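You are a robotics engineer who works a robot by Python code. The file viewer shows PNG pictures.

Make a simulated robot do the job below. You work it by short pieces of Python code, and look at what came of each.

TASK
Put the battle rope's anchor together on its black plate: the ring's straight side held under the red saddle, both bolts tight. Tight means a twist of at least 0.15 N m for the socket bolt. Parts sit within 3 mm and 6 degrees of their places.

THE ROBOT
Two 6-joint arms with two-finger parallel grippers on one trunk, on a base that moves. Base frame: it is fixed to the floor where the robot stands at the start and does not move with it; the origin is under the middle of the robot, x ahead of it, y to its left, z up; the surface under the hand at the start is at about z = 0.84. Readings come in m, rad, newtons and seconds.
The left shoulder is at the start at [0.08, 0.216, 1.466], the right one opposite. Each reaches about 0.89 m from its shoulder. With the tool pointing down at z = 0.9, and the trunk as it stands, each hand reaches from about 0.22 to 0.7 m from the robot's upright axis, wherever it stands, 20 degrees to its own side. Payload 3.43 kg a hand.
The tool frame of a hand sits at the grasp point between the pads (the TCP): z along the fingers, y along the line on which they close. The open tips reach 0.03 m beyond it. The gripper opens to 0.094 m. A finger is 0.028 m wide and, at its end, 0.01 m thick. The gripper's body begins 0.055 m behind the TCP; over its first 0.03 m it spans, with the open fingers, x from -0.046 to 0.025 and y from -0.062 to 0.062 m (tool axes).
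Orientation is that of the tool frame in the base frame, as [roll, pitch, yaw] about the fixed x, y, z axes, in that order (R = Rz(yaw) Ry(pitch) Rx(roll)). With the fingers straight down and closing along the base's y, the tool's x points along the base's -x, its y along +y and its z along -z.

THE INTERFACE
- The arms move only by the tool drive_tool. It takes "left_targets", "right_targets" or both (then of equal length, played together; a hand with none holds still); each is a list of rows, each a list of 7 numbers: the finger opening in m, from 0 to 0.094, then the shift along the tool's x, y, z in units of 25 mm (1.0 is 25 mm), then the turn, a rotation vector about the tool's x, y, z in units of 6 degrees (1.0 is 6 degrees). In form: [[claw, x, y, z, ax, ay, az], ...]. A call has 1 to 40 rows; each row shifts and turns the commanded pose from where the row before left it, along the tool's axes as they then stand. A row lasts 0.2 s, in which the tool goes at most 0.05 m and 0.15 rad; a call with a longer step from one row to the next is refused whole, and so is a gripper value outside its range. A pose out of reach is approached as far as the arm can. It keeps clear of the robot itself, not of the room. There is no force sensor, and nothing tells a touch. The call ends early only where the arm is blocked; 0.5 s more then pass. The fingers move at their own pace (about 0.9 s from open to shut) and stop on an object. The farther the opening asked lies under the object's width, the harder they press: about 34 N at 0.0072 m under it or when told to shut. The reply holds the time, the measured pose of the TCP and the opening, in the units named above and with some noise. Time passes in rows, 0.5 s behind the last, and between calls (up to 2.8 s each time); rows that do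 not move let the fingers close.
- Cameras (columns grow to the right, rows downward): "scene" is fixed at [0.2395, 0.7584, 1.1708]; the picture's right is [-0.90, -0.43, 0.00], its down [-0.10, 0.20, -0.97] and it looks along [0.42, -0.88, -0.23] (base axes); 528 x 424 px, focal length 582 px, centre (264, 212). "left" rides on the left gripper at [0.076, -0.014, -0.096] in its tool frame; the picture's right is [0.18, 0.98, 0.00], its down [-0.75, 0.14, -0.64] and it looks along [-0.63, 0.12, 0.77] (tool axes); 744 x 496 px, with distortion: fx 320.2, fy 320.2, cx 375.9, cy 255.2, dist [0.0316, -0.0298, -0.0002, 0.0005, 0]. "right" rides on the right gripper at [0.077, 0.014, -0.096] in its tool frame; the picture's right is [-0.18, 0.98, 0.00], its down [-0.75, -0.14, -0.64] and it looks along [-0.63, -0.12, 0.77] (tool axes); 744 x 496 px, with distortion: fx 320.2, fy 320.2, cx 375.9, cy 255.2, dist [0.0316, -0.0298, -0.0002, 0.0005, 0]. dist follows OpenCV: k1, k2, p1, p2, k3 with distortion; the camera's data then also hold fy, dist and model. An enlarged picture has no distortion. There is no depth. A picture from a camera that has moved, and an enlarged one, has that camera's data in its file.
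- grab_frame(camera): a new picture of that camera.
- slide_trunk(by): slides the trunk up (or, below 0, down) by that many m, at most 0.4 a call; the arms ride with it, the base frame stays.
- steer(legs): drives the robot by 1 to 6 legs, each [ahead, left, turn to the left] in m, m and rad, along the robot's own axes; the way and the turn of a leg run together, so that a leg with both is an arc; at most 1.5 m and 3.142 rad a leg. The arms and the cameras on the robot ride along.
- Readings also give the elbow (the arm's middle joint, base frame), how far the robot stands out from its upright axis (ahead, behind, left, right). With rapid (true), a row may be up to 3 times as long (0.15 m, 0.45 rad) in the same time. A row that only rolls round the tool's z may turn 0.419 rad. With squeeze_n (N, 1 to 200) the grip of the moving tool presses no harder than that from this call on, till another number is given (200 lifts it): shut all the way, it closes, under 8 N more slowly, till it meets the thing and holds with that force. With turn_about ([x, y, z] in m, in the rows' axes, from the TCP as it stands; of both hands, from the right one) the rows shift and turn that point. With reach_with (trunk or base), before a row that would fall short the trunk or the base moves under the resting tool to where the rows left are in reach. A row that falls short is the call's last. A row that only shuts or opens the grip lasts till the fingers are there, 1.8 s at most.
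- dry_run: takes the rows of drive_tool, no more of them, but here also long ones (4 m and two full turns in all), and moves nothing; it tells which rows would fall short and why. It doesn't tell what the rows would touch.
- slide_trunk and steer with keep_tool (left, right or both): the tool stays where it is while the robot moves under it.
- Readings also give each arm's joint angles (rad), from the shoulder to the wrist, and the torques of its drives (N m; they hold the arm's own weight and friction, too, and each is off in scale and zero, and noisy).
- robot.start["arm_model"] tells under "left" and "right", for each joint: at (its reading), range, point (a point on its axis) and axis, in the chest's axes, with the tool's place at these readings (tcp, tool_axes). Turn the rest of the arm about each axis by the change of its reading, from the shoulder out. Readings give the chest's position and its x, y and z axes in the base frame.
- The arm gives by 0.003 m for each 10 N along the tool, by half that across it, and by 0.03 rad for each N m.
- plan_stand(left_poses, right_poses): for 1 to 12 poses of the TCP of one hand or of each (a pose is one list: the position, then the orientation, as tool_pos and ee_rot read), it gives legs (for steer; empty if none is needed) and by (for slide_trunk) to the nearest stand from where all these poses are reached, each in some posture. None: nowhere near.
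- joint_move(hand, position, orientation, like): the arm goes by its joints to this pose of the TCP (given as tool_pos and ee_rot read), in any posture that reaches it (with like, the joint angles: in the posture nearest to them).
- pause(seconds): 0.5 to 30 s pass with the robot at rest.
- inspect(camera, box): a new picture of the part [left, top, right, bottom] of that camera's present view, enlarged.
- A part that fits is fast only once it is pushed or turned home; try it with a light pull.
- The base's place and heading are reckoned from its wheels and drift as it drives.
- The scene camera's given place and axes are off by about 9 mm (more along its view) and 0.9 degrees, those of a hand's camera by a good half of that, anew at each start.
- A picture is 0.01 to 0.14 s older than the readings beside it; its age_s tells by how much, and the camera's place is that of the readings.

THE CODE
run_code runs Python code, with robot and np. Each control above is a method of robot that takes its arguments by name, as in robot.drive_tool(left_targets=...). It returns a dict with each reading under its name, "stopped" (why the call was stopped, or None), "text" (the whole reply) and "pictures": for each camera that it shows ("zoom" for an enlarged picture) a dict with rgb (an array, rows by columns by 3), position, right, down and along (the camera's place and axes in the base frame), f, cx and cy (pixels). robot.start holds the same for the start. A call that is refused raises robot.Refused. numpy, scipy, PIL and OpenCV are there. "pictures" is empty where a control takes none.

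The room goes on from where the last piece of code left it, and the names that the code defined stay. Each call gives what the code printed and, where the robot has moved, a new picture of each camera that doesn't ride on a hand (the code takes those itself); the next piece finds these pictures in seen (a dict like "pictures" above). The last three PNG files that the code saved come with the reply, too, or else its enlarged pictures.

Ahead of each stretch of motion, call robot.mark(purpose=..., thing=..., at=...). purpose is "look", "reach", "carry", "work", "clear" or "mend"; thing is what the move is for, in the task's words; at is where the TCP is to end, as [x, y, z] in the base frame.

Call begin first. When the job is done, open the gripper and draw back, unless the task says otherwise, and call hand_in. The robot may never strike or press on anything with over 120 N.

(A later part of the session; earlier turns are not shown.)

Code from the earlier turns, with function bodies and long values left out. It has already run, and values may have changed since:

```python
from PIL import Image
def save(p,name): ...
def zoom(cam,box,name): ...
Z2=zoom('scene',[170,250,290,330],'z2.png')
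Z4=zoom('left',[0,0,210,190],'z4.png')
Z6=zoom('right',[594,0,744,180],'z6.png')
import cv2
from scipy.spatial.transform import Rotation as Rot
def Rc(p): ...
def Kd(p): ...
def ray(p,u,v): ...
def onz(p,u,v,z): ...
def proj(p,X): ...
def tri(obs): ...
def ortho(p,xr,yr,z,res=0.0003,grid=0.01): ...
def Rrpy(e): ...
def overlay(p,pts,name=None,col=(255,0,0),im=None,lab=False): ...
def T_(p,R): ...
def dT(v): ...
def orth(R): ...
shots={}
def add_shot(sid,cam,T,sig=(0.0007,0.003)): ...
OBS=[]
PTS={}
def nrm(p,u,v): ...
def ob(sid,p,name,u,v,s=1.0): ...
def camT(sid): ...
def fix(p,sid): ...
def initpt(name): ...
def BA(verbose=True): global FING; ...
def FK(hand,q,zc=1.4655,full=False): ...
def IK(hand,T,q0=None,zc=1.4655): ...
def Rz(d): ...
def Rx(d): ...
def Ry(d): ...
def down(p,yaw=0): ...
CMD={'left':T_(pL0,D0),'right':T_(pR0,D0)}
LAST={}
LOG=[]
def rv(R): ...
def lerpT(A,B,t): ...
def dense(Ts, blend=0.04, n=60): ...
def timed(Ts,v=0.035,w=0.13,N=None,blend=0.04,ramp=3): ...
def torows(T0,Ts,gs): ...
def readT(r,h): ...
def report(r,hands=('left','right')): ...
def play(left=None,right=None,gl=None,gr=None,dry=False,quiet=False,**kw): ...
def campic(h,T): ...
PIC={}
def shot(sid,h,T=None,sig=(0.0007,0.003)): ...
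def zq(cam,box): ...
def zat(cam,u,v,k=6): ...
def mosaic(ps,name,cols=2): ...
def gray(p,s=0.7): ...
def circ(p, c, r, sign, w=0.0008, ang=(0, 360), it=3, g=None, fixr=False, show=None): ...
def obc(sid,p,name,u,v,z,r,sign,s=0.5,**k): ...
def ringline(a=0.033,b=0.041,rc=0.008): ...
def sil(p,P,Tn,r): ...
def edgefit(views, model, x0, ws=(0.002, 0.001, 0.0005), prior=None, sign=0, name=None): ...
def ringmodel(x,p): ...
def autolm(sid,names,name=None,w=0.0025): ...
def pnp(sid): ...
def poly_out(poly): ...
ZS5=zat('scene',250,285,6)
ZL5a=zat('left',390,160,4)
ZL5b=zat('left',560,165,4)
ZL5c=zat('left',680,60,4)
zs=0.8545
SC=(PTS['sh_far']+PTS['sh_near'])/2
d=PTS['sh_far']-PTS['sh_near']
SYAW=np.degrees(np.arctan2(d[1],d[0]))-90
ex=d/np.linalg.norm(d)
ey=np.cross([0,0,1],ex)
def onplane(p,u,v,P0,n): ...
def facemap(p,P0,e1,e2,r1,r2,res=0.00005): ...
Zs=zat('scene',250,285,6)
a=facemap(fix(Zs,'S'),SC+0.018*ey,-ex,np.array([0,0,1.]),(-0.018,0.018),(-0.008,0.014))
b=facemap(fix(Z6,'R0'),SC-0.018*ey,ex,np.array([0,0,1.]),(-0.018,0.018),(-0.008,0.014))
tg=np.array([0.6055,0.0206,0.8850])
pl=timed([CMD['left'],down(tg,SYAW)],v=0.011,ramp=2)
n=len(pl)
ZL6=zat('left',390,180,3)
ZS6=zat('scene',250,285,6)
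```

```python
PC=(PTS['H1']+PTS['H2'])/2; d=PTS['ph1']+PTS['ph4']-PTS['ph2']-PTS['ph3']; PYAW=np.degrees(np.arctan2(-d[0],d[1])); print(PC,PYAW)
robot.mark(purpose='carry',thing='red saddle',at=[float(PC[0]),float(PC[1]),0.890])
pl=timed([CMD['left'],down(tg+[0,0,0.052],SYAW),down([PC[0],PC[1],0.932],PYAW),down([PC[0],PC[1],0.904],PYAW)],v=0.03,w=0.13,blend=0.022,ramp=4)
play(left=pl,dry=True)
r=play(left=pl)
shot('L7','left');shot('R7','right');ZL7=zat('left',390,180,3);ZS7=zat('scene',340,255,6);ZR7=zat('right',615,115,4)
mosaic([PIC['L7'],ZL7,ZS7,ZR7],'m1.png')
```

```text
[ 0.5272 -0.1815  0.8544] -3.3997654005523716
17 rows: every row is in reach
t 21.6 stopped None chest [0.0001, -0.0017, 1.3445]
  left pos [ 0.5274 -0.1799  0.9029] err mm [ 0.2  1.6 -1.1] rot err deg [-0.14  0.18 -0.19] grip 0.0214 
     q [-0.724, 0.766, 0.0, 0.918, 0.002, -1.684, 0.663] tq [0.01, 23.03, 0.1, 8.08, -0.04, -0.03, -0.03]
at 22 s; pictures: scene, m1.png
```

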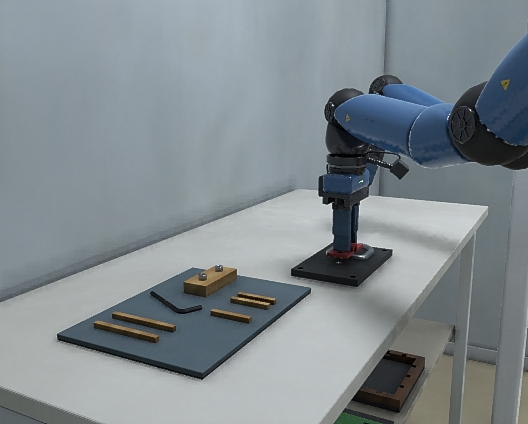

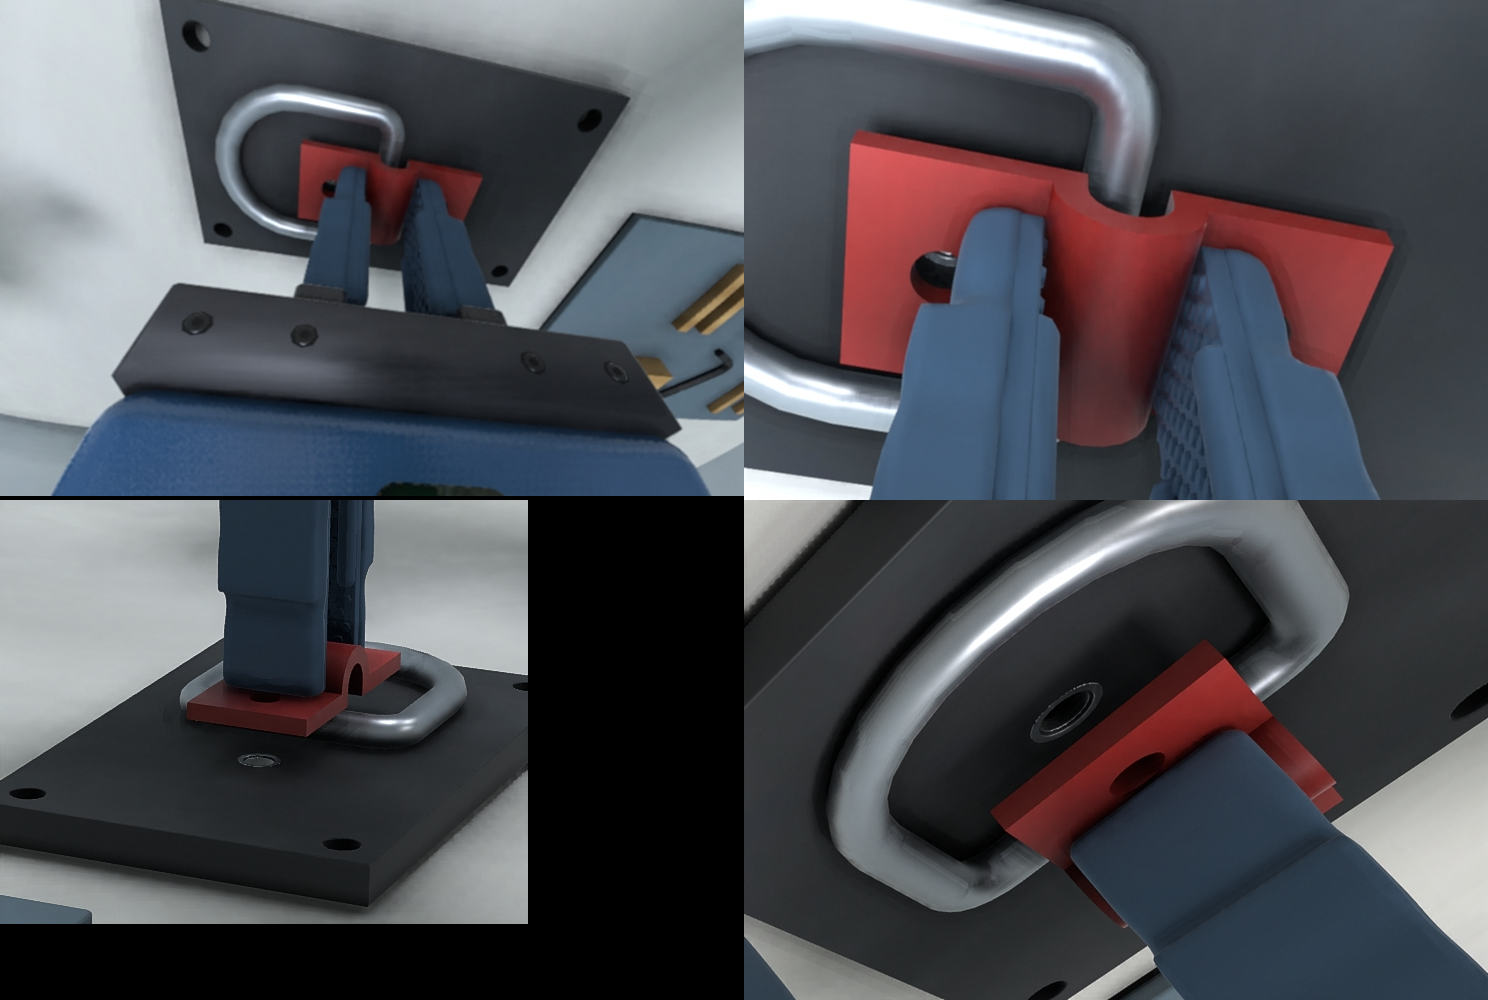

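```python
def seg(a,b,n,nv): return np.linspace(a,b,n),np.tile(np.array(nv,float),(n,1))
def arc(c,r,a0,a1,n):
    t=np.radians(np.linspace(a0,a1,n));U=np.c_[np.cos(t),np.sin(t),0*t];return np.array(c)+r*U,U
def sadmodel(x,p):
    a,b,t=x[6],x[7],x[8];k=p['tag'];E=[]
    if k=='L':
        for s in(-1,1):
            E+=[seg([-a,s*.008,-t],[-a,s*(b-.001),-t],14,[-1,0,0]),seg([-a,s*.013,0],[-a,s*(b-.001),0],10,[-1,0,0])]
        E+=[seg([-a+.001,-b,0],[a-.001,-b,0],20,[0,-1,0]),seg([-a+.001,b,0],[.002,b,0],14,[0,1,0]),seg([a,-b+.001,0],[a,-.031,0],6,[1,0,0]),arc([0,-.025,0],.0044,200,340,12)]
    if k=='S':
        E+=[seg([-a+.001,b,0],[a-.001,b,0],14,[0,0,1]),seg([-a+.001,b,-t],[a-.001,b,-t],14,[0,0,-1]),seg([a,b,-.001],[a,b,-t+.001],6,[1,0,0]),seg([a,b-.001,0],[a,.026,0],8,[1,0,0]),seg([-a,b-.001,-t],[-a,.008,-t],12,[-1,0,0]),seg([-a,-b+.001,-t],[-a,-.008,-t],12,[-1,0,0]),seg([-a,-b,-.001],[-a,-b,-t+.001],5,[-1,0,0]),seg([-a+.001,-b,0],[-.008,-b,0],6,[0,0,1])]
    if k=='R':
        E+=[seg([-a+.001,-b,0],[a-.001,-b,0],14,[0,0,1]),seg([-a+.001,-b,-t],[a-.001,-b,-t],18,[0,0,-1]),seg([a,-b+.001,0],[a,-.014,0],12,[1,0,0]),seg([-a,-b+.001,0],[-a,-.014,0],12,[-1,0,0]),seg([a,-b,-.001],[a,-b,-t+.001],5,[1,0,0]),arc([0,-.025,0],.0044,170,370,14)]
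    if k=='Lfree':
        for s in(-1,1):
            E+=[seg([-a,s*.008,-t],[-a,s*(b-.001),-t],14,[-1,0,0]),seg([-a+.001,s*b,0],[a-.001,s*b,0],20,[0,s,0]),seg([a,s*(b-.001),0],[a,s*.015,0],10,[1,0,0]),arc([0,s*.025,0],.0044,0,350,24)]
    P=np.vstack([e[0] for e in E]);N=np.vstack([e[1] for e in E]);R=Rot.from_euler('xyz',x[3:6]).as_matrix()
    return P@R.T+x[:3],N@R.T
def tag(p,sid,t): q=fix(p,sid);q['tag']=t;return q
autolm('L7',['ph1','ph2','ph3','ph4']);pnp('L7');autolm('R7',['ph1','ph2','ph4','H2'],w=0.003);pnp('R7')
vs=[(tag(ZL7,'L7','L'),None),(tag(ZS7,'S','S'),None),(tag(ZR7,'R7','R'),None)]
for v in (vs[:1],[vs[0],vs[2]],vs):
    xs,e=edgefit(v,sadmodel,[PC[0],PC[1]+.001,0.8734,0,0,np.radians(PYAW),0.018,0.039,0.005],prior=[1,1,1,.02,.02,1,1e-4,1e-4,1e-4],name='m1.png')
    print('off mm',np.round((xs[:3]-PC)*1e3,2),'deg',np.degrees(xs[3:6])-[0,0,PYAW],xs[6:]*1e3,e)
```

```text
L7 ph1 [0.7  0.29 0.  ] 5.03 0.036 True
L7 ph2 [ 1.26 -0.45  0.  ] 5.07 0.035 True
L7 ph3 [ 0.98 -0.88  0.  ] 5.34 0.029 True
L7 ph4 [0.31 0.03 0.  ] 5.05 0.036 True
L7 tool minus commanded, mm [-0.57  0.36 -0.68] deg [-0.03 -0.08 -0.24] res [-0.1  0.1  0.2  0.4  0.1 -0.4 -0.2  0. ]
R7 ph1 [0.74 1.07 0.  ] 5.03 0.071 True
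R7 ph2 [0.17 0.41 0.  ] 5.04 0.033 True
R7 ph4 [0.5  1.05 0.  ] 4.91 0.094 True
R7 H2 [0.25 0.6  0.  ] 6.26 0.035 True
R7 tool minus commanded, mm [ 0.27 -0.08 -0.04] deg [-0.05  0.03  0.14] res [ 0.1 -0.4 -0.1  0.   0.1 -0.  -0.1  0.3]
off mm [-1.46  0.31 18.55] deg [ 0.1478 -0.1242 -0.284 ] [18.0073 38.9962  5.0449] 0.011450764570099338
off mm [-1.42  0.33 18.5 ] deg [ 0.0473  0.0744 -0.2898] [18.0387 39.0151  5.0157] 0.019282048907184934
off mm [-1.43  0.3  18.64] deg [ 0.2734 -0.037  -0.265 ] [18.0239 38.9614  5.0209] 0.028181222863024543
at 22 s; pictures: m1.png
```

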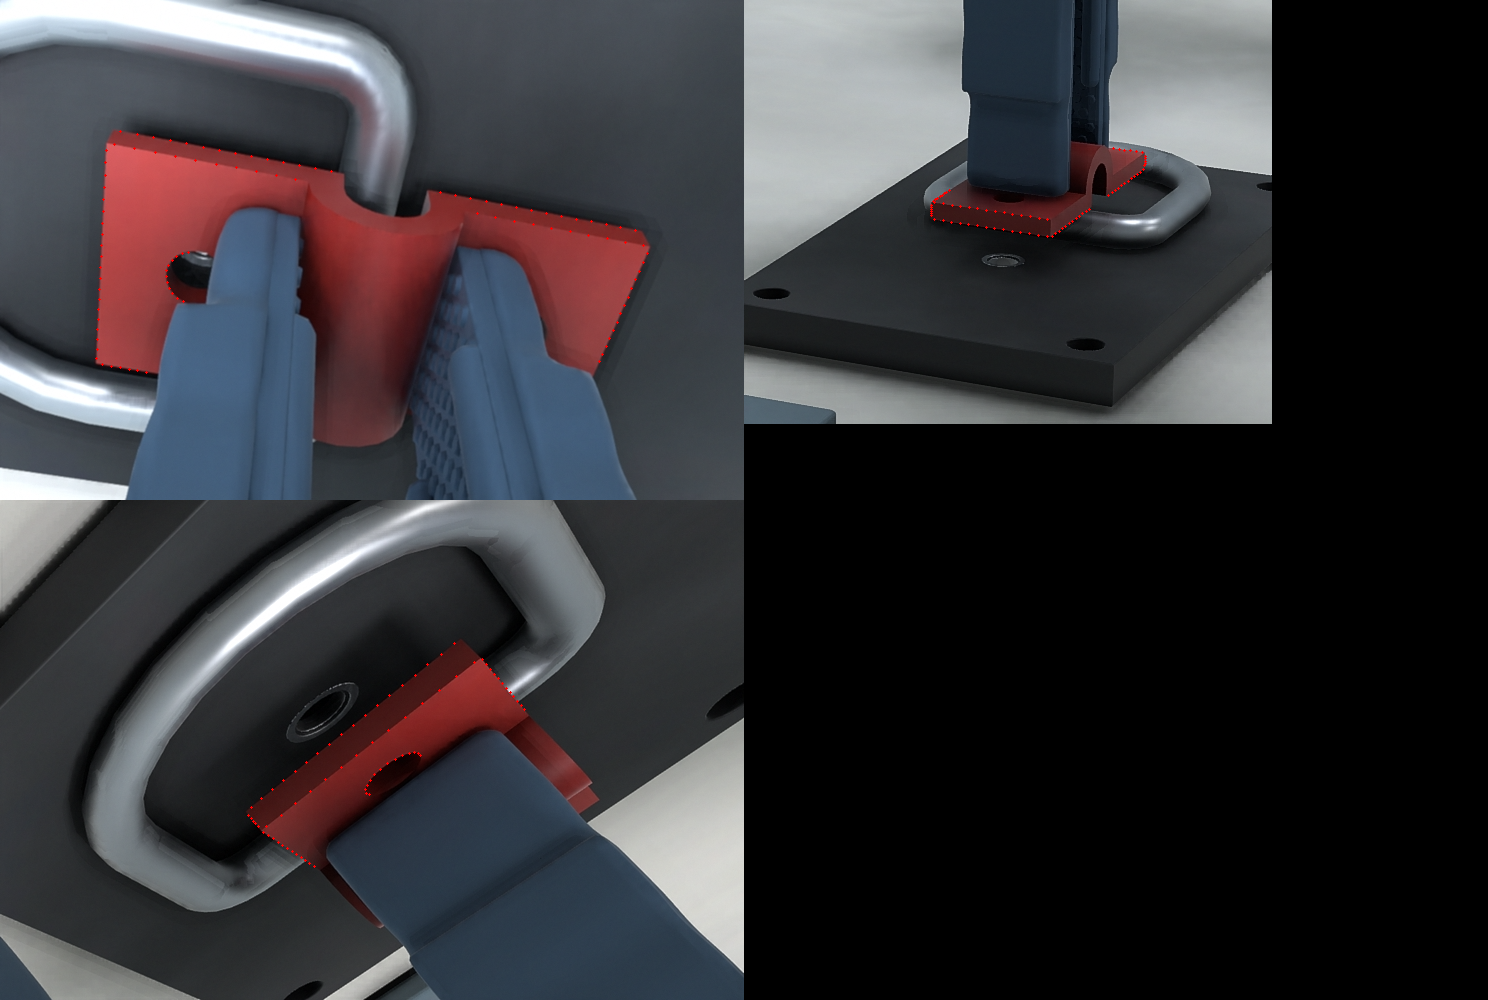

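```python
def meas_saddle(i,dz,name='m1.png'):
    shot(f'L{i}','left');shot(f'R{i}','right')
    import io,contextlib
    with contextlib.redirect_stdout(io.StringIO()):
        autolm(f'L{i}',['ph1','ph2','ph3','ph4']);autolm(f'R{i}',['ph1','ph2','ph4'],w=0.003)
    pnp(f'L{i}');pnp(f'R{i}')
    vs=[(tag(zat('left',390,180,3),f'L{i}','L'),None),(tag(zat('scene',340,255,6),'S','S'),None),(tag(zat('right',615,115,4),f'R{i}','R'),None)]
    for v in (vs[:1],vs):
        xs,e=edgefit(v,sadmodel,[PC[0],PC[1],PC[2]+0.005+dz,0,0,np.radians(PYAW),0.018,0.039,0.005],prior=[1,1,1,.02,.02,1,1e-5,1e-5,1e-5],name=name)
        print('off mm',np.round((xs[:3]-PC)*1e3,2),'deg',np.degrees(xs[3:6])-[0,0,PYAW],e)
    return xs
p=CMD['left'][:3,3].copy();t1=p+[0.0011,-0.0001,-0.012];y2=PYAW+0.15
pl=timed([CMD['left'],down(p+[0.0011,-0.0001,-0.003],y2),down(t1,y2)],v=0.004,ramp=2,blend=0.002)
r=play(left=pl)
xs=meas_saddle(8,0.0015)
```

```text
t 23.1 stopped None chest [0.0002, -0.0018, 1.3445]
  left pos [ 0.5296 -0.1817  0.8912] err mm [ 1.3 -0.1 -0.8] rot err deg [-0.02  0.17  0.12] grip 0.0214 
     q [-0.723, 0.777, 0.0, 0.862, 0.002, -1.641, 0.67] tq [-0.2, 22.2, 0.35, 7.87, -0.03, -0.07, -0.05]
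L8 tool minus commanded, mm [ 0.25 -0.13 -0.42] deg [-0.02 -0.03  0.06] res [-0.4  0.2  0.2  0.1  0.  -0.   0.1 -0.2]
R8 tool minus commanded, mm [ 0.23 -0.15 -0.14] deg [-0.05 -0.    0.13] res [ 0.3 -0.3 -0.2  0.1 -0.   0.2]
off mm [ 0.38 -0.28  6.86] deg [ 0.0852 -0.0192  0.1055] 0.007435774239655396
off mm [ 0.48 -0.31  6.82] deg [0.3077 0.0618 0.1848] 0.023058623413593826
at 23 s; pictures: scene, m1.png
```

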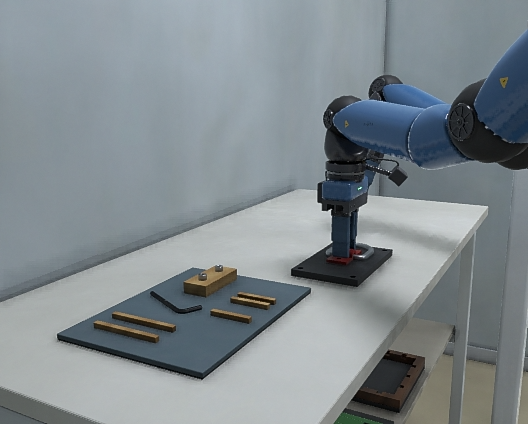

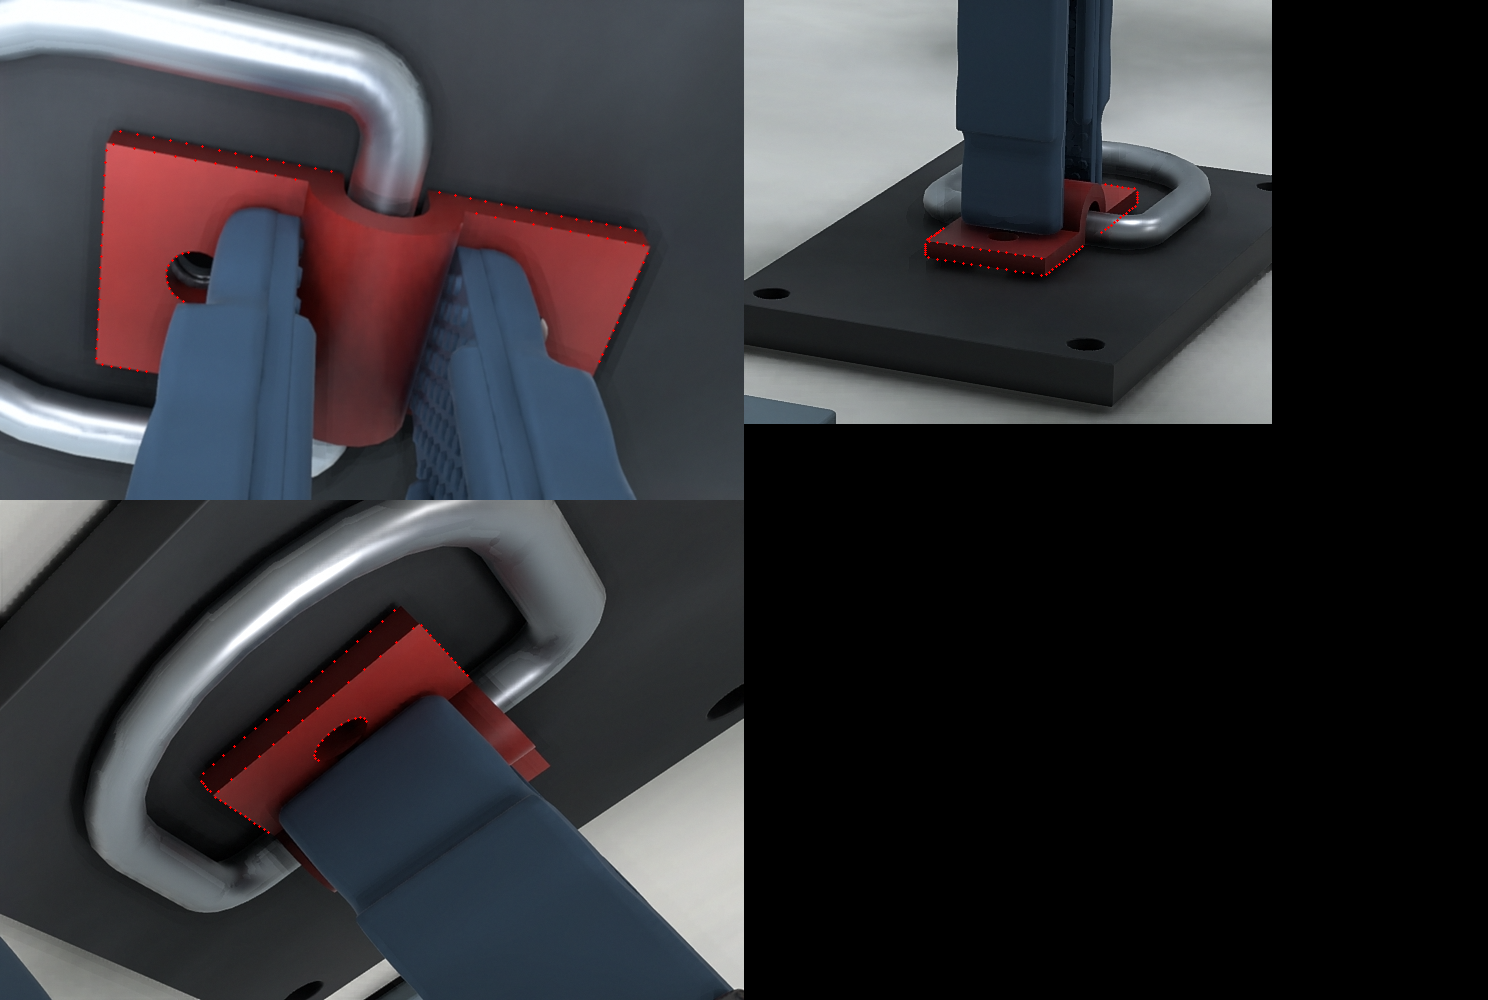

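```python
p=CMD['left'][:3,3].copy();y2-=0.1
r=play(left=[down(p+[-0.0003,0.00025,-0.0007],y2),down(p+[-0.0003,0.00025,-0.0014],y2),down(p+[-0.0003,0.00025,-0.0019],y2)])
xs=meas_saddle(9,0.0)
```

```text
t 23.7 stopped None chest [0.0, -0.0018, 1.3445]
  left pos [ 0.5288 -0.1817  0.8896] err mm [ 0.8 -0.3 -0.5] rot err deg [-0.02  0.17  0.22] grip 0.0214 
     q [-0.724, 0.775, 0.0, 0.859, 0.002, -1.635, 0.67] tq [0.15, 22.39, -0.34, 7.84, 0.01, 0.13, -0.01]
L9 tool minus commanded, mm [-0.23 -0.9  -0.1 ] deg [-0.06 -0.02  0.14] res [-0.2  0.2  0.  -0.  -0.   0.1  0.  -0.2]
R9 tool minus commanded, mm [ 0.18 -0.14 -0.01] deg [-0.05  0.02  0.13] res [ 0.1 -0.3 -0.2  0.2  0.1  0.1]
off mm [-0.33 -0.83  5.2 ] deg [ 0.1672 -0.1198  0.2014] 0.01045017745830596
off mm [-0.3  -0.85  5.21] deg [0.2376 0.0253 0.1682] 0.024023787451300804
at 24 s; pictures: scene, m1.png
```

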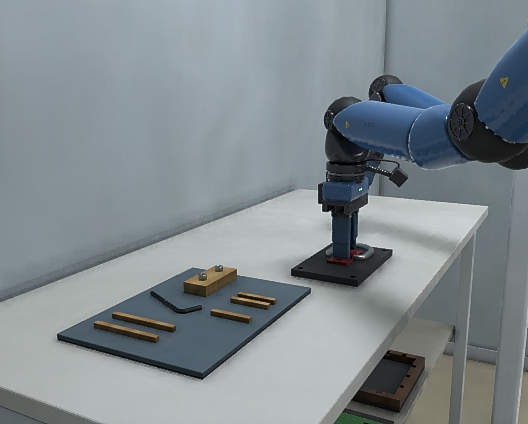

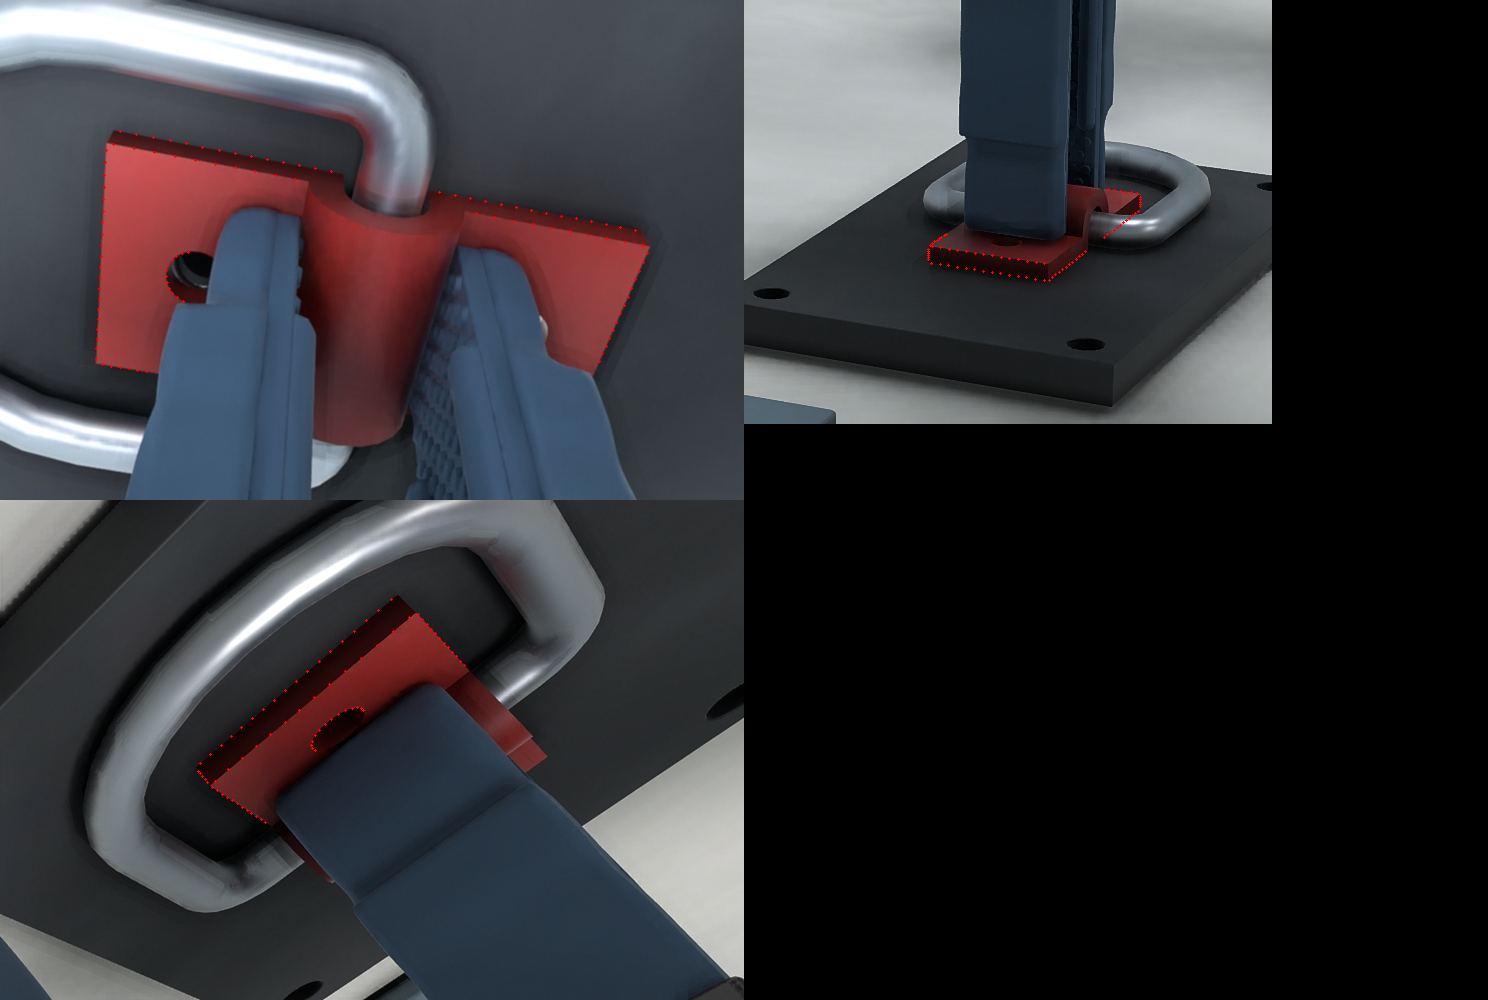

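```python
r=robot.pause(seconds=0.5);report(r,('left',))
xs=meas_saddle(10,0.0)
```

```text
t 24.2 stopped None chest [0.0001, -0.0018, 1.3445]
  left pos [ 0.5289 -0.1817  0.8896] err mm [ 0.9 -0.3 -0.5] rot err deg [-0.02  0.17  0.22] grip 0.0214 
     q [-0.724, 0.775, 0.0, 0.859, 0.002, -1.635, 0.67] tq [0.31, 22.03, 0.25, 7.88, -0.11, -0.02, 0.03]
L10 tool minus commanded, mm [-0.15 -0.89 -0.14] deg [-0.06 -0.02  0.15] res [-0.3  0.2  0.   0.   0.   0.1  0.1 -0.3]
R10 tool minus commanded, mm [ 0.15 -0.05 -0.08] deg [-0.05 -0.02  0.13] res [ 0.2 -0.3 -0.1  0.1 -0.1  0.1]
off mm [-0.26 -0.82  5.18] deg [ 0.1455 -0.0919  0.1938] 0.010160775108683072
off mm [-0.22 -0.84  5.16] deg [ 0.2713 -0.0083  0.1967] 0.022394087959295005
at 24 s; pictures: scene, m1.png
```

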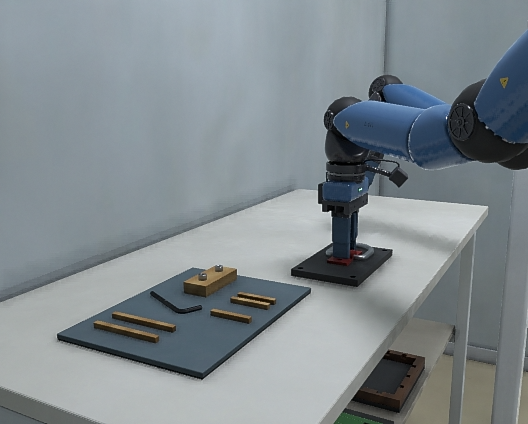

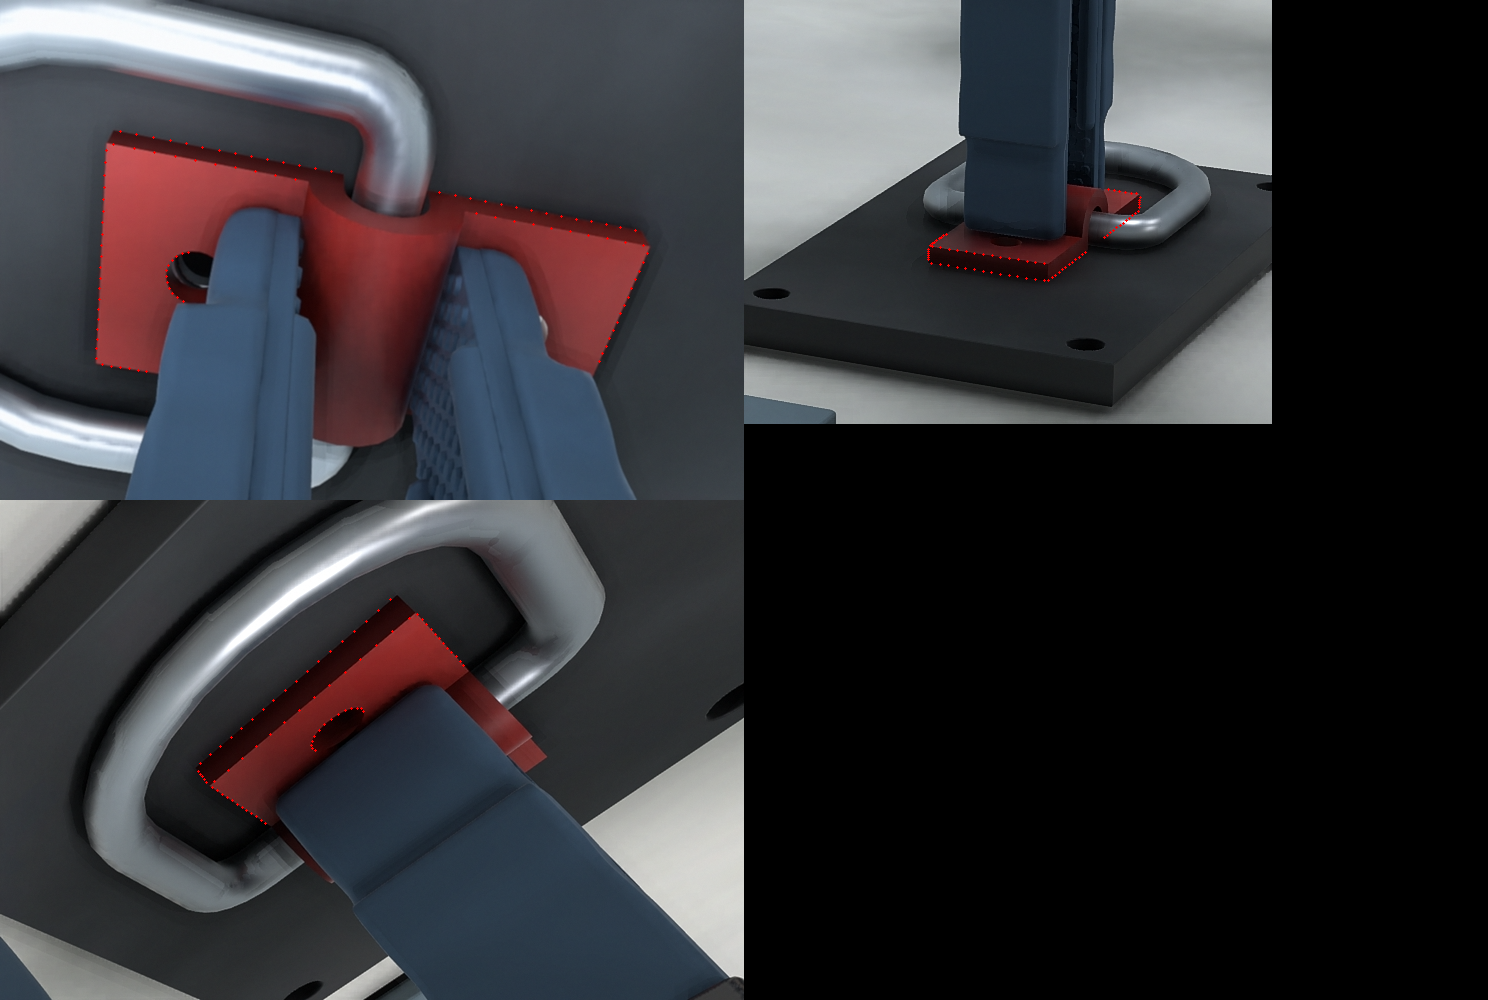

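```python
p=CMD['left'][:3,3].copy();y2-=0.1
r=play(left=[down(p+[0.0001,0.00035,0],y2),down(p+[0.0002,0.0007,0],y2),down(p+[0.0002,0.0007,0],y2)])
xs=meas_saddle(11,0.0)
```

```text
t 25.0 stopped None chest [0.0, -0.0017, 1.3445]
  left pos [ 0.5293 -0.1801  0.8895] err mm [ 1.1  0.6 -0.6] rot err deg [-0.09  0.06 -0.19] grip 0.0214 
     q [-0.721, 0.77, 0.0, 0.869, 0.003, -1.639, 0.66] tq [0.01, 22.18, -0.09, 7.02, -0.11, -0.07, 0.02]
L11 tool minus commanded, mm [-0.15  0.27 -0.27] deg [-0.06 -0.06 -0.22] res [-0.2 -0.2 -0.3  0.2  0.3 -0.1  0.1 -0. ]
R11 tool minus commanded, mm [ 0.2  -0.01 -0.08] deg [-0.04  0.01  0.13] res [ 0.3 -0.5 -0.2  0.2 -0.   0.2]
off mm [-0.02  1.03  5.01] deg [ 0.1505 -0.196  -0.232 ] 0.013133653614023747
off mm [-0.01  1.05  5.04] deg [ 0.0536  0.0074 -0.2998] 0.021683683147968674
at 25 s; pictures: scene, m1.png
```

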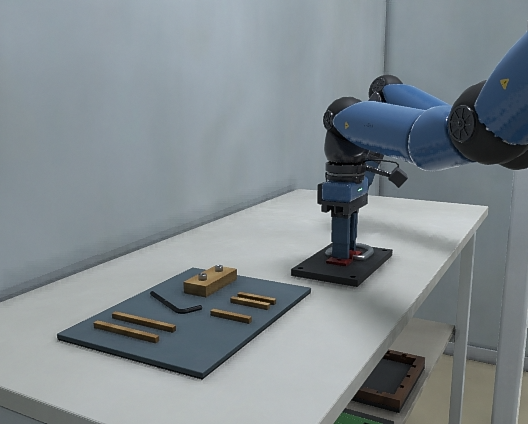

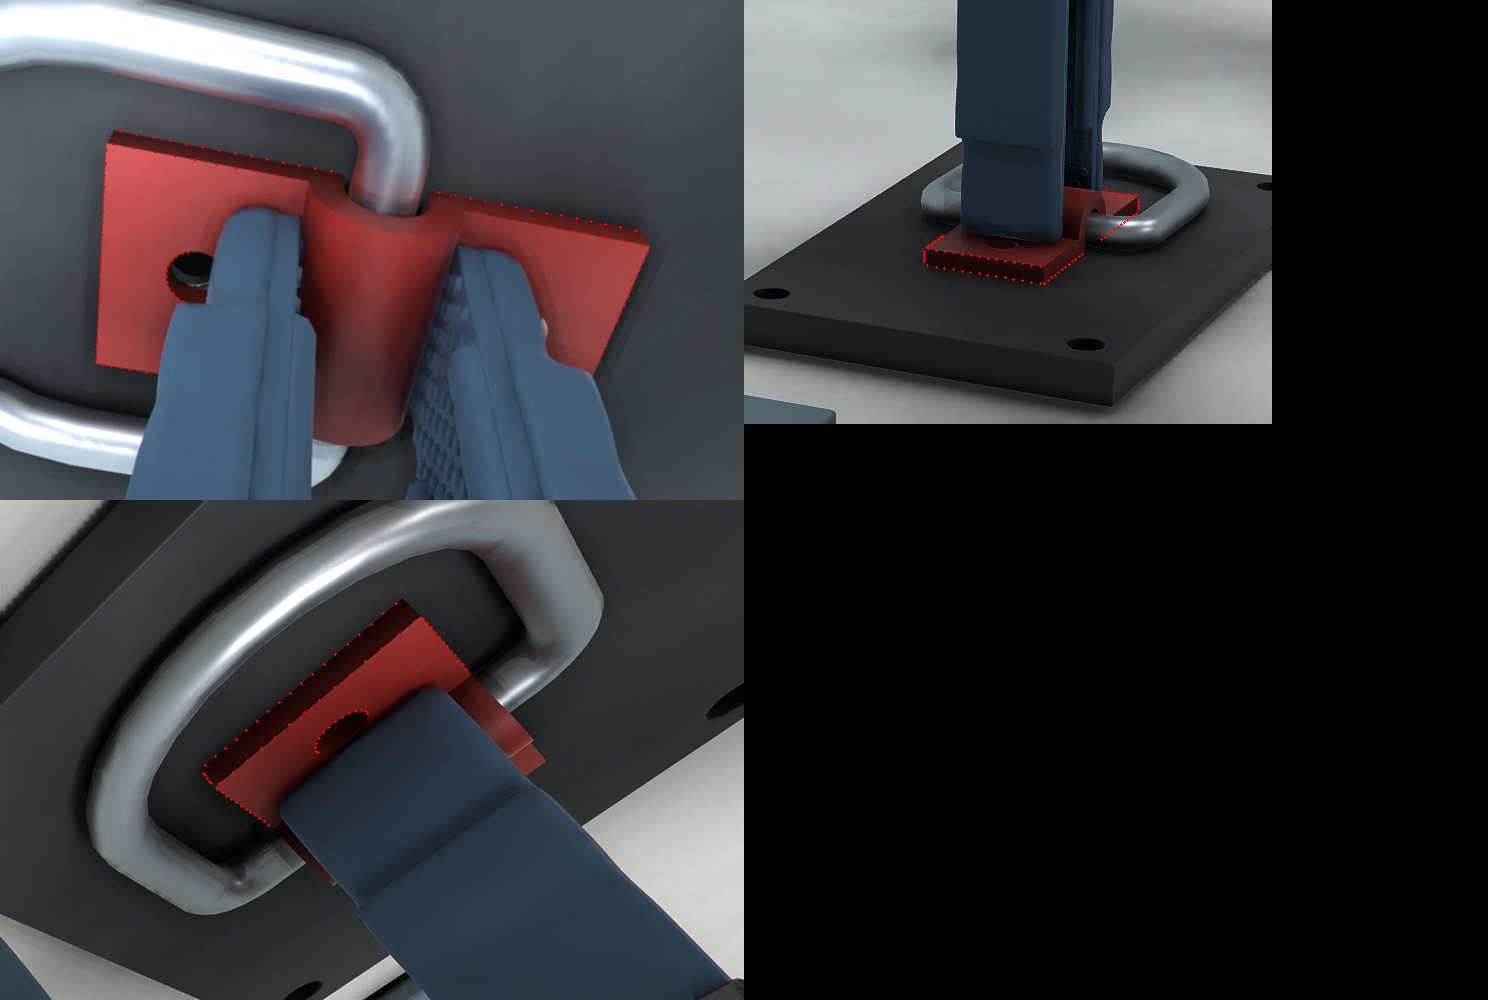

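```python
ids=['L7','L8','L9','L11'];lg=[l for l in LOG if l['time'] in(21.6,23.1,23.7,25.0)]
print([l['time'] for l in LOG])
for s,l in zip(ids,lg):
    qc,_=IK('left',shots[s]['T0'],q0=l['left_joint angles'],zc=1.3445);qv,_=IK('left',shots[s]['T'],q0=l['left_joint angles'],zc=1.3445)
    ix=[0,1,3,4,5,6]
    print(s,'cmd',np.round(qc[ix]*1e3,1),'\n   read-cmd',np.round((np.array(l['left_joint angles'])-qc)[ix]*1e3,1),' vision-cmd',np.round((qv-qc)[ix]*1e3,1))
print(LAST['text'])
```

```text
[2.0, 4.2, 6.1, 10.0, 11.3, 12.1, 15.7, 17.8, 21.6, 23.1, 23.7, 24.2, 25.0]
L7 cmd [ -725.8   769.4   913.9     0.3 -1683.4   666.5] 
   read-cmd [ 1.8 -3.4  4.1  1.7 -0.6 -3.5]  vision-cmd [-0.4 -4.1  5.5 -0.6 -0.  -3.9]
L8 cmd [ -724.8   774.6   866.5     0.3 -1641.3   668.1] 
   read-cmd [ 1.8  2.4 -4.5  1.7  0.3  1.9]  vision-cmd [ 0.1  0.7 -2.7 -0.   2.6  1. ]
L9 cmd [ -724.8   773.2   863.1     0.3 -1636.5   666.3] 
   read-cmd [ 0.8  1.8 -4.1  1.7  1.5  3.7]  vision-cmd [-1.2  1.2 -2.5  0.5  2.2  3.7]
L11 cmd [ -723.7   771.8   865.8     0.3 -1637.7   663.5] 
   read-cmd [ 2.7 -1.8  3.2  2.7 -1.3 -3.5]  vision-cmd [ 0.2 -2.6  4.1  0.1  0.  -4.1]
time: 25.0
left_tool_pos: [0.5293, -0.1801, 0.8895]
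left_ee_rot: [-3.14, -0.001, 3.078]
left_grip_width: 0.0214
left_joint angles: [-0.721, 0.77, 0.0, 0.869, 0.003, -1.639, 0.66]
left_joint torques: [0.01, 22.18, -0.09, 7.02, -0.11, -0.07, 0.02]
left_elbow: [0.2919, 0.0298, 1.1097]
right_tool_pos: [0.5804, -0.3999, 0.9502]
right_ee_rot: [2.913, 0.429, -2.536]
right_grip_width: 0.094
right_joint angles: [0.531, 0.55, 0.0, 1.377, 0.513, -1.918, -1.005]
right_joint torques: [0.41, 19.91, 0.5, 6.17, 0.38, 0.0, -0.11]
right_elbow: [0.2713, -0.3273, 1.0529]
left joints allow a turn about the tool's z of: [3.665, -2.269]
trunk travel left (down, up): [-0.677, 0.163]
robot x, y, heading: [-0.0004, 0.0006, -0.002]
stands out: [0.633, 0.332, 0.314, 0.546]
chest position: [0.0, -0.0017, 1.3445]
chest axes: [[1.0, 0.0, -0.0003], [0.0, 1.0, 0.0001], [0.0003, -0.0001, 1.0]]
at 25 s; pictures: none, as the robot has not moved
```

```python
qc,_=IK('right',CMD['right'],q0=LOG[-1]['right_joint angles'],zc=1.3445)
for l in LOG[1:]: print(l['time'],np.round((np.array(l['right_joint angles'])-qc)[ix]*1e3,1),l['right_joint torques'],l['right_tool_pos'])
```

```text
4.2 [ 0.7 -2.7  1.3  2.   1.4  4.2] [0.32, 20.3, 0.58, 6.39, 0.37, -0.04, 0.02] [0.5801, -0.4006, 0.95]
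6.1 [-0.3  1.3 -3.7  0.  -0.6 -2.8] [-0.09, 20.22, 0.16, 6.2, 0.38, 0.0, -0.07] [0.5805, -0.4006, 0.9501]
10.0 [-0.3  1.3 -3.7  0.  -0.6 -2.8] [0.42, 20.31, 0.78, 6.46, 0.32, -0.06, -0.12] [0.5806, -0.401, 0.9499]
11.3 [-0.3  1.3 -3.7  0.  -0.6 -2.8] [0.08, 19.43, 0.91, 6.31, 0.34, 0.0, -0.07] [0.5805, -0.4, 0.9502]
12.1 [-0.3  1.3 -3.7  0.  -0.6 -2.8] [-0.19, 20.22, 0.21, 6.4, 0.42, -0.06, -0.1] [0.5804, -0.3999, 0.9501]
15.7 [-0.3  1.3 -3.7  0.  -0.6 -2.8] [0.92, 20.53, 0.36, 6.15, 0.38, -0.06, -0.01] [0.5803, -0.3998, 0.9503]
17.8 [-0.3  1.3 -3.7  0.  -0.6 -2.8] [0.03, 19.48, 0.29, 6.39, 0.41, -0.04, -0.12] [0.5804, -0.3999, 0.9502]
21.6 [-0.3  1.3 -3.7  0.  -0.6 -2.8] [0.07, 20.33, 0.61, 7.0, 0.44, -0.04, -0.01] [0.5804, -0.3999, 0.9502]
23.1 [-0.3  1.3 -3.7  0.  -0.6 -2.8] [0.25, 20.33, 0.13, 7.03, 0.46, 0.02, -0.04] [0.5805, -0.4, 0.9501]
23.7 [-0.3  1.3 -3.7  0.  -0.6 -2.8] [0.08, 19.69, 0.77, 6.76, 0.42, -0.1, 0.03] [0.5804, -0.3999, 0.9502]
24.2 [-0.3  1.3 -3.7  0.  -0.6 -2.8] [-0.11, 19.49, 0.46, 6.45, 0.4, -0.06, -0.04] [0.5804, -0.3999, 0.9502]
25.0 [-0.3  1.3 -3.7  0.  -0.6 -2.8] [0.41, 19.91, 0.5, 6.17, 0.38, 0.0, -0.11] [0.5804, -0.3999, 0.9502]
at 25 s; pictures: none, as the robot has not moved
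```

```python
def wristshift(T,dxy,L=0.24):
    w=T[:3,3]-0.205*T[:3,2];R=Rot.from_rotvec([dxy[1]/L,-dxy[0]/L,0]).as_matrix()
    return T_(w+R@(T[:3,3]-w),R@T[:3,:3])
T1=wristshift(CMD['left'],[-0.0001,-0.0007])
r=play(left=[lerpT(CMD['left'],T1,0.5),T1,T1,T1])
xs=meas_saddle(12,0.0)
```

```text
t 25.9 stopped None chest [-0.0001, -0.0016, 1.3445]
  left pos [ 0.5279 -0.1814  0.8886] err mm [-0.2 -0.1 -1.5] rot err deg [ 0.08  0.04 -0.19] grip 0.0214 
     q [-0.724, 0.773, 0.0, 0.862, 0.003, -1.635, 0.663] tq [-0.28, 20.67, 0.1, 7.36, 0.1, -0.05, -0.04]
L12 tool minus commanded, mm [-0.57 -0.59 -0.31] deg [ 0.02 -0.1  -0.2 ] res [-0.2  0.3 -0.   0.1  0.1 -0.1 -0.1 -0.2]
R12 tool minus commanded, mm [0.09 0.11 0.02] deg [-0.05 -0.01  0.14] res [ 0.2 -0.4 -0.1  0.2 -0.1  0.1]
off mm [-0.5  -0.48  4.95] deg [ 0.109  -0.321  -0.1865] 0.009514926499589594
off mm [-0.5  -0.48  5.02] deg [ 0.0887 -0.0677 -0.2566] 0.02637491700133611
at 26 s; pictures: scene, m1.png
```

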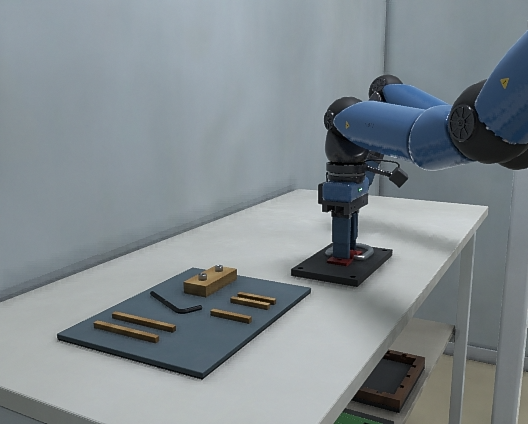

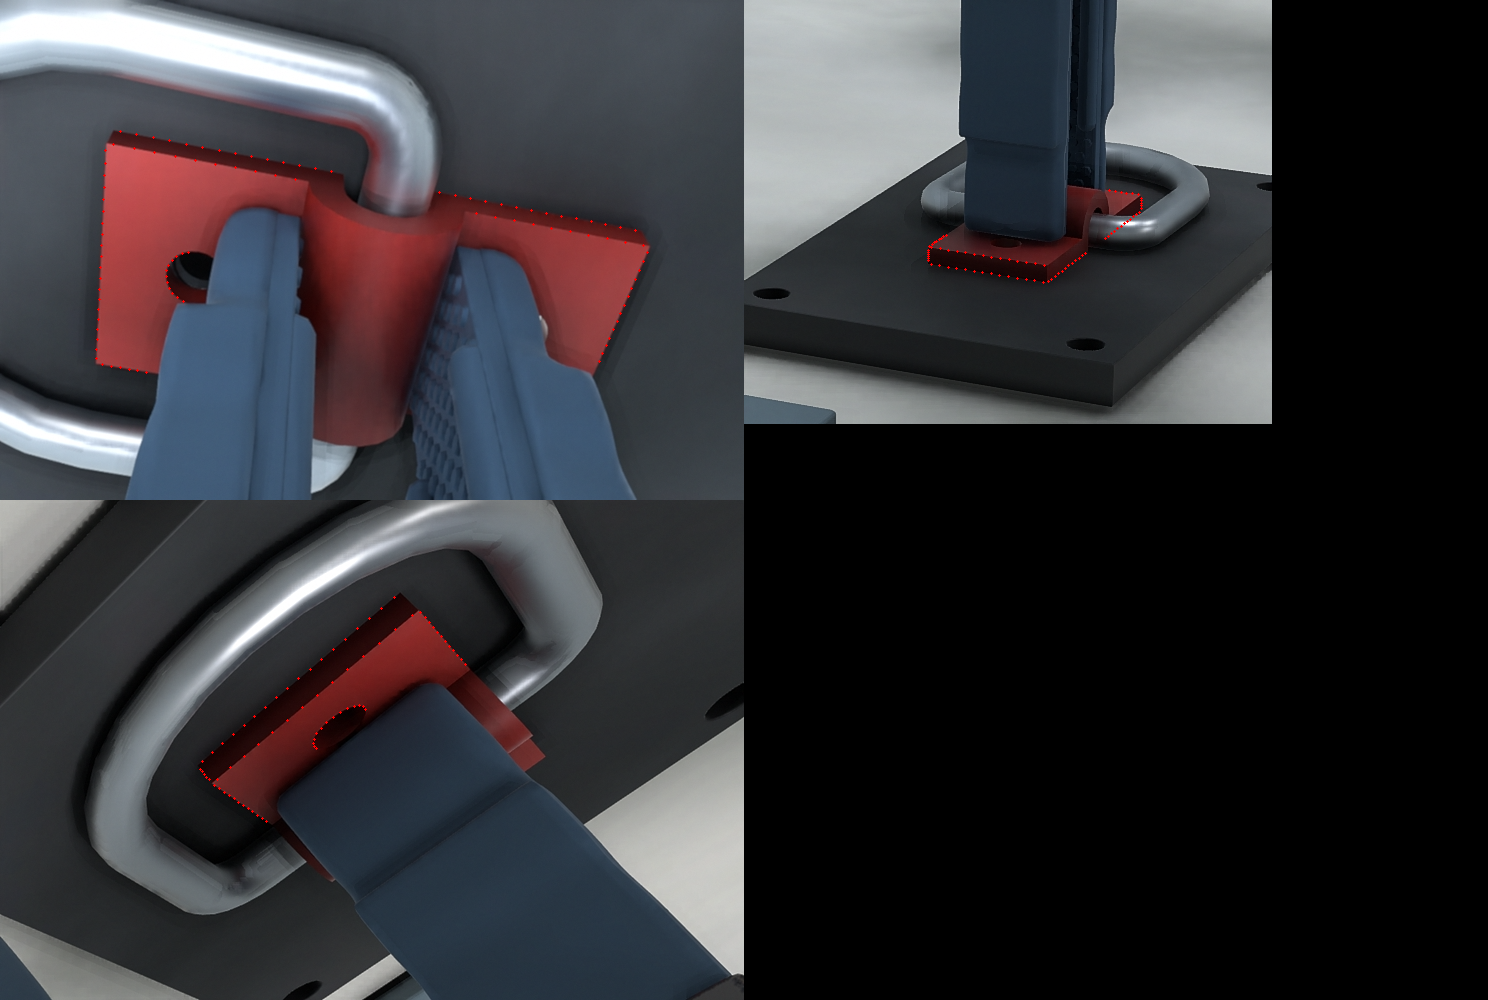

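```python
p=CMD['left'][:3,3].copy()
robot.mark(purpose='clear',thing='red saddle',at=list(map(float,p+[0,0,0.04])))
r=play(left=[CMD['left']],gl=0.036)
BA_=PTS['boltA'].copy();BB_=PTS['boltB'].copy()
robot.mark(purpose='reach',thing='first bolt',at=[float(BA_[0]),float(BA_[1]),0.900])
pl=timed([CMD['left'],down(p+[0,0,0.046],y2),down([BA_[0],BA_[1],0.934],60),down([BA_[0],BA_[1],0.917],60)],v=0.035,blend=0.022,ramp=4)
gl=[0.036]*5+list(np.linspace(0.034,0.028,4))
play(left=pl,gl=gl,dry=True)
r=play(left=pl,gl=gl)
shot('L13','left');shot('R13','right');ZL13=zat('left',385,180,4);ZS13=zat('scene',215,265,6);ZR13=zat('right',615,115,4);ZS13b=zat('scene',340,255,6)
mosaic([PIC['L13'],ZL13,ZS13,ZR13],'m1.png')
```

```text
t 26.7 stopped None chest [-0.0001, -0.0018, 1.3445]
  left pos [ 0.5279 -0.1817  0.8883] err mm [-0.2 -0.4 -1.8] rot err deg [ 0.08  0.04 -0.19] grip 0.0364 
     q [-0.724, 0.773, 0.0, 0.86, 0.003, -1.634, 0.661] tq [-0.45, 21.94, 0.39, 6.83, -0.11, 0.13, -0.03]
14 rows: every row is in reach
t 29.8 stopped None chest [0.0, -0.0018, 1.3445]
  left pos [ 0.6756 -0.0009  0.9159] err mm [ 0.7 -1.6 -1.1] rot err deg [0.06 0.33 0.19] grip 0.0283 
     q [-0.347, 0.958, 0.0, 0.583, 0.0, -1.546, 1.398] tq [-0.53, 23.07, -0.26, 7.53, -0.14, 0.01, -0.09]
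at 30 s; pictures: scene, m1.png
```

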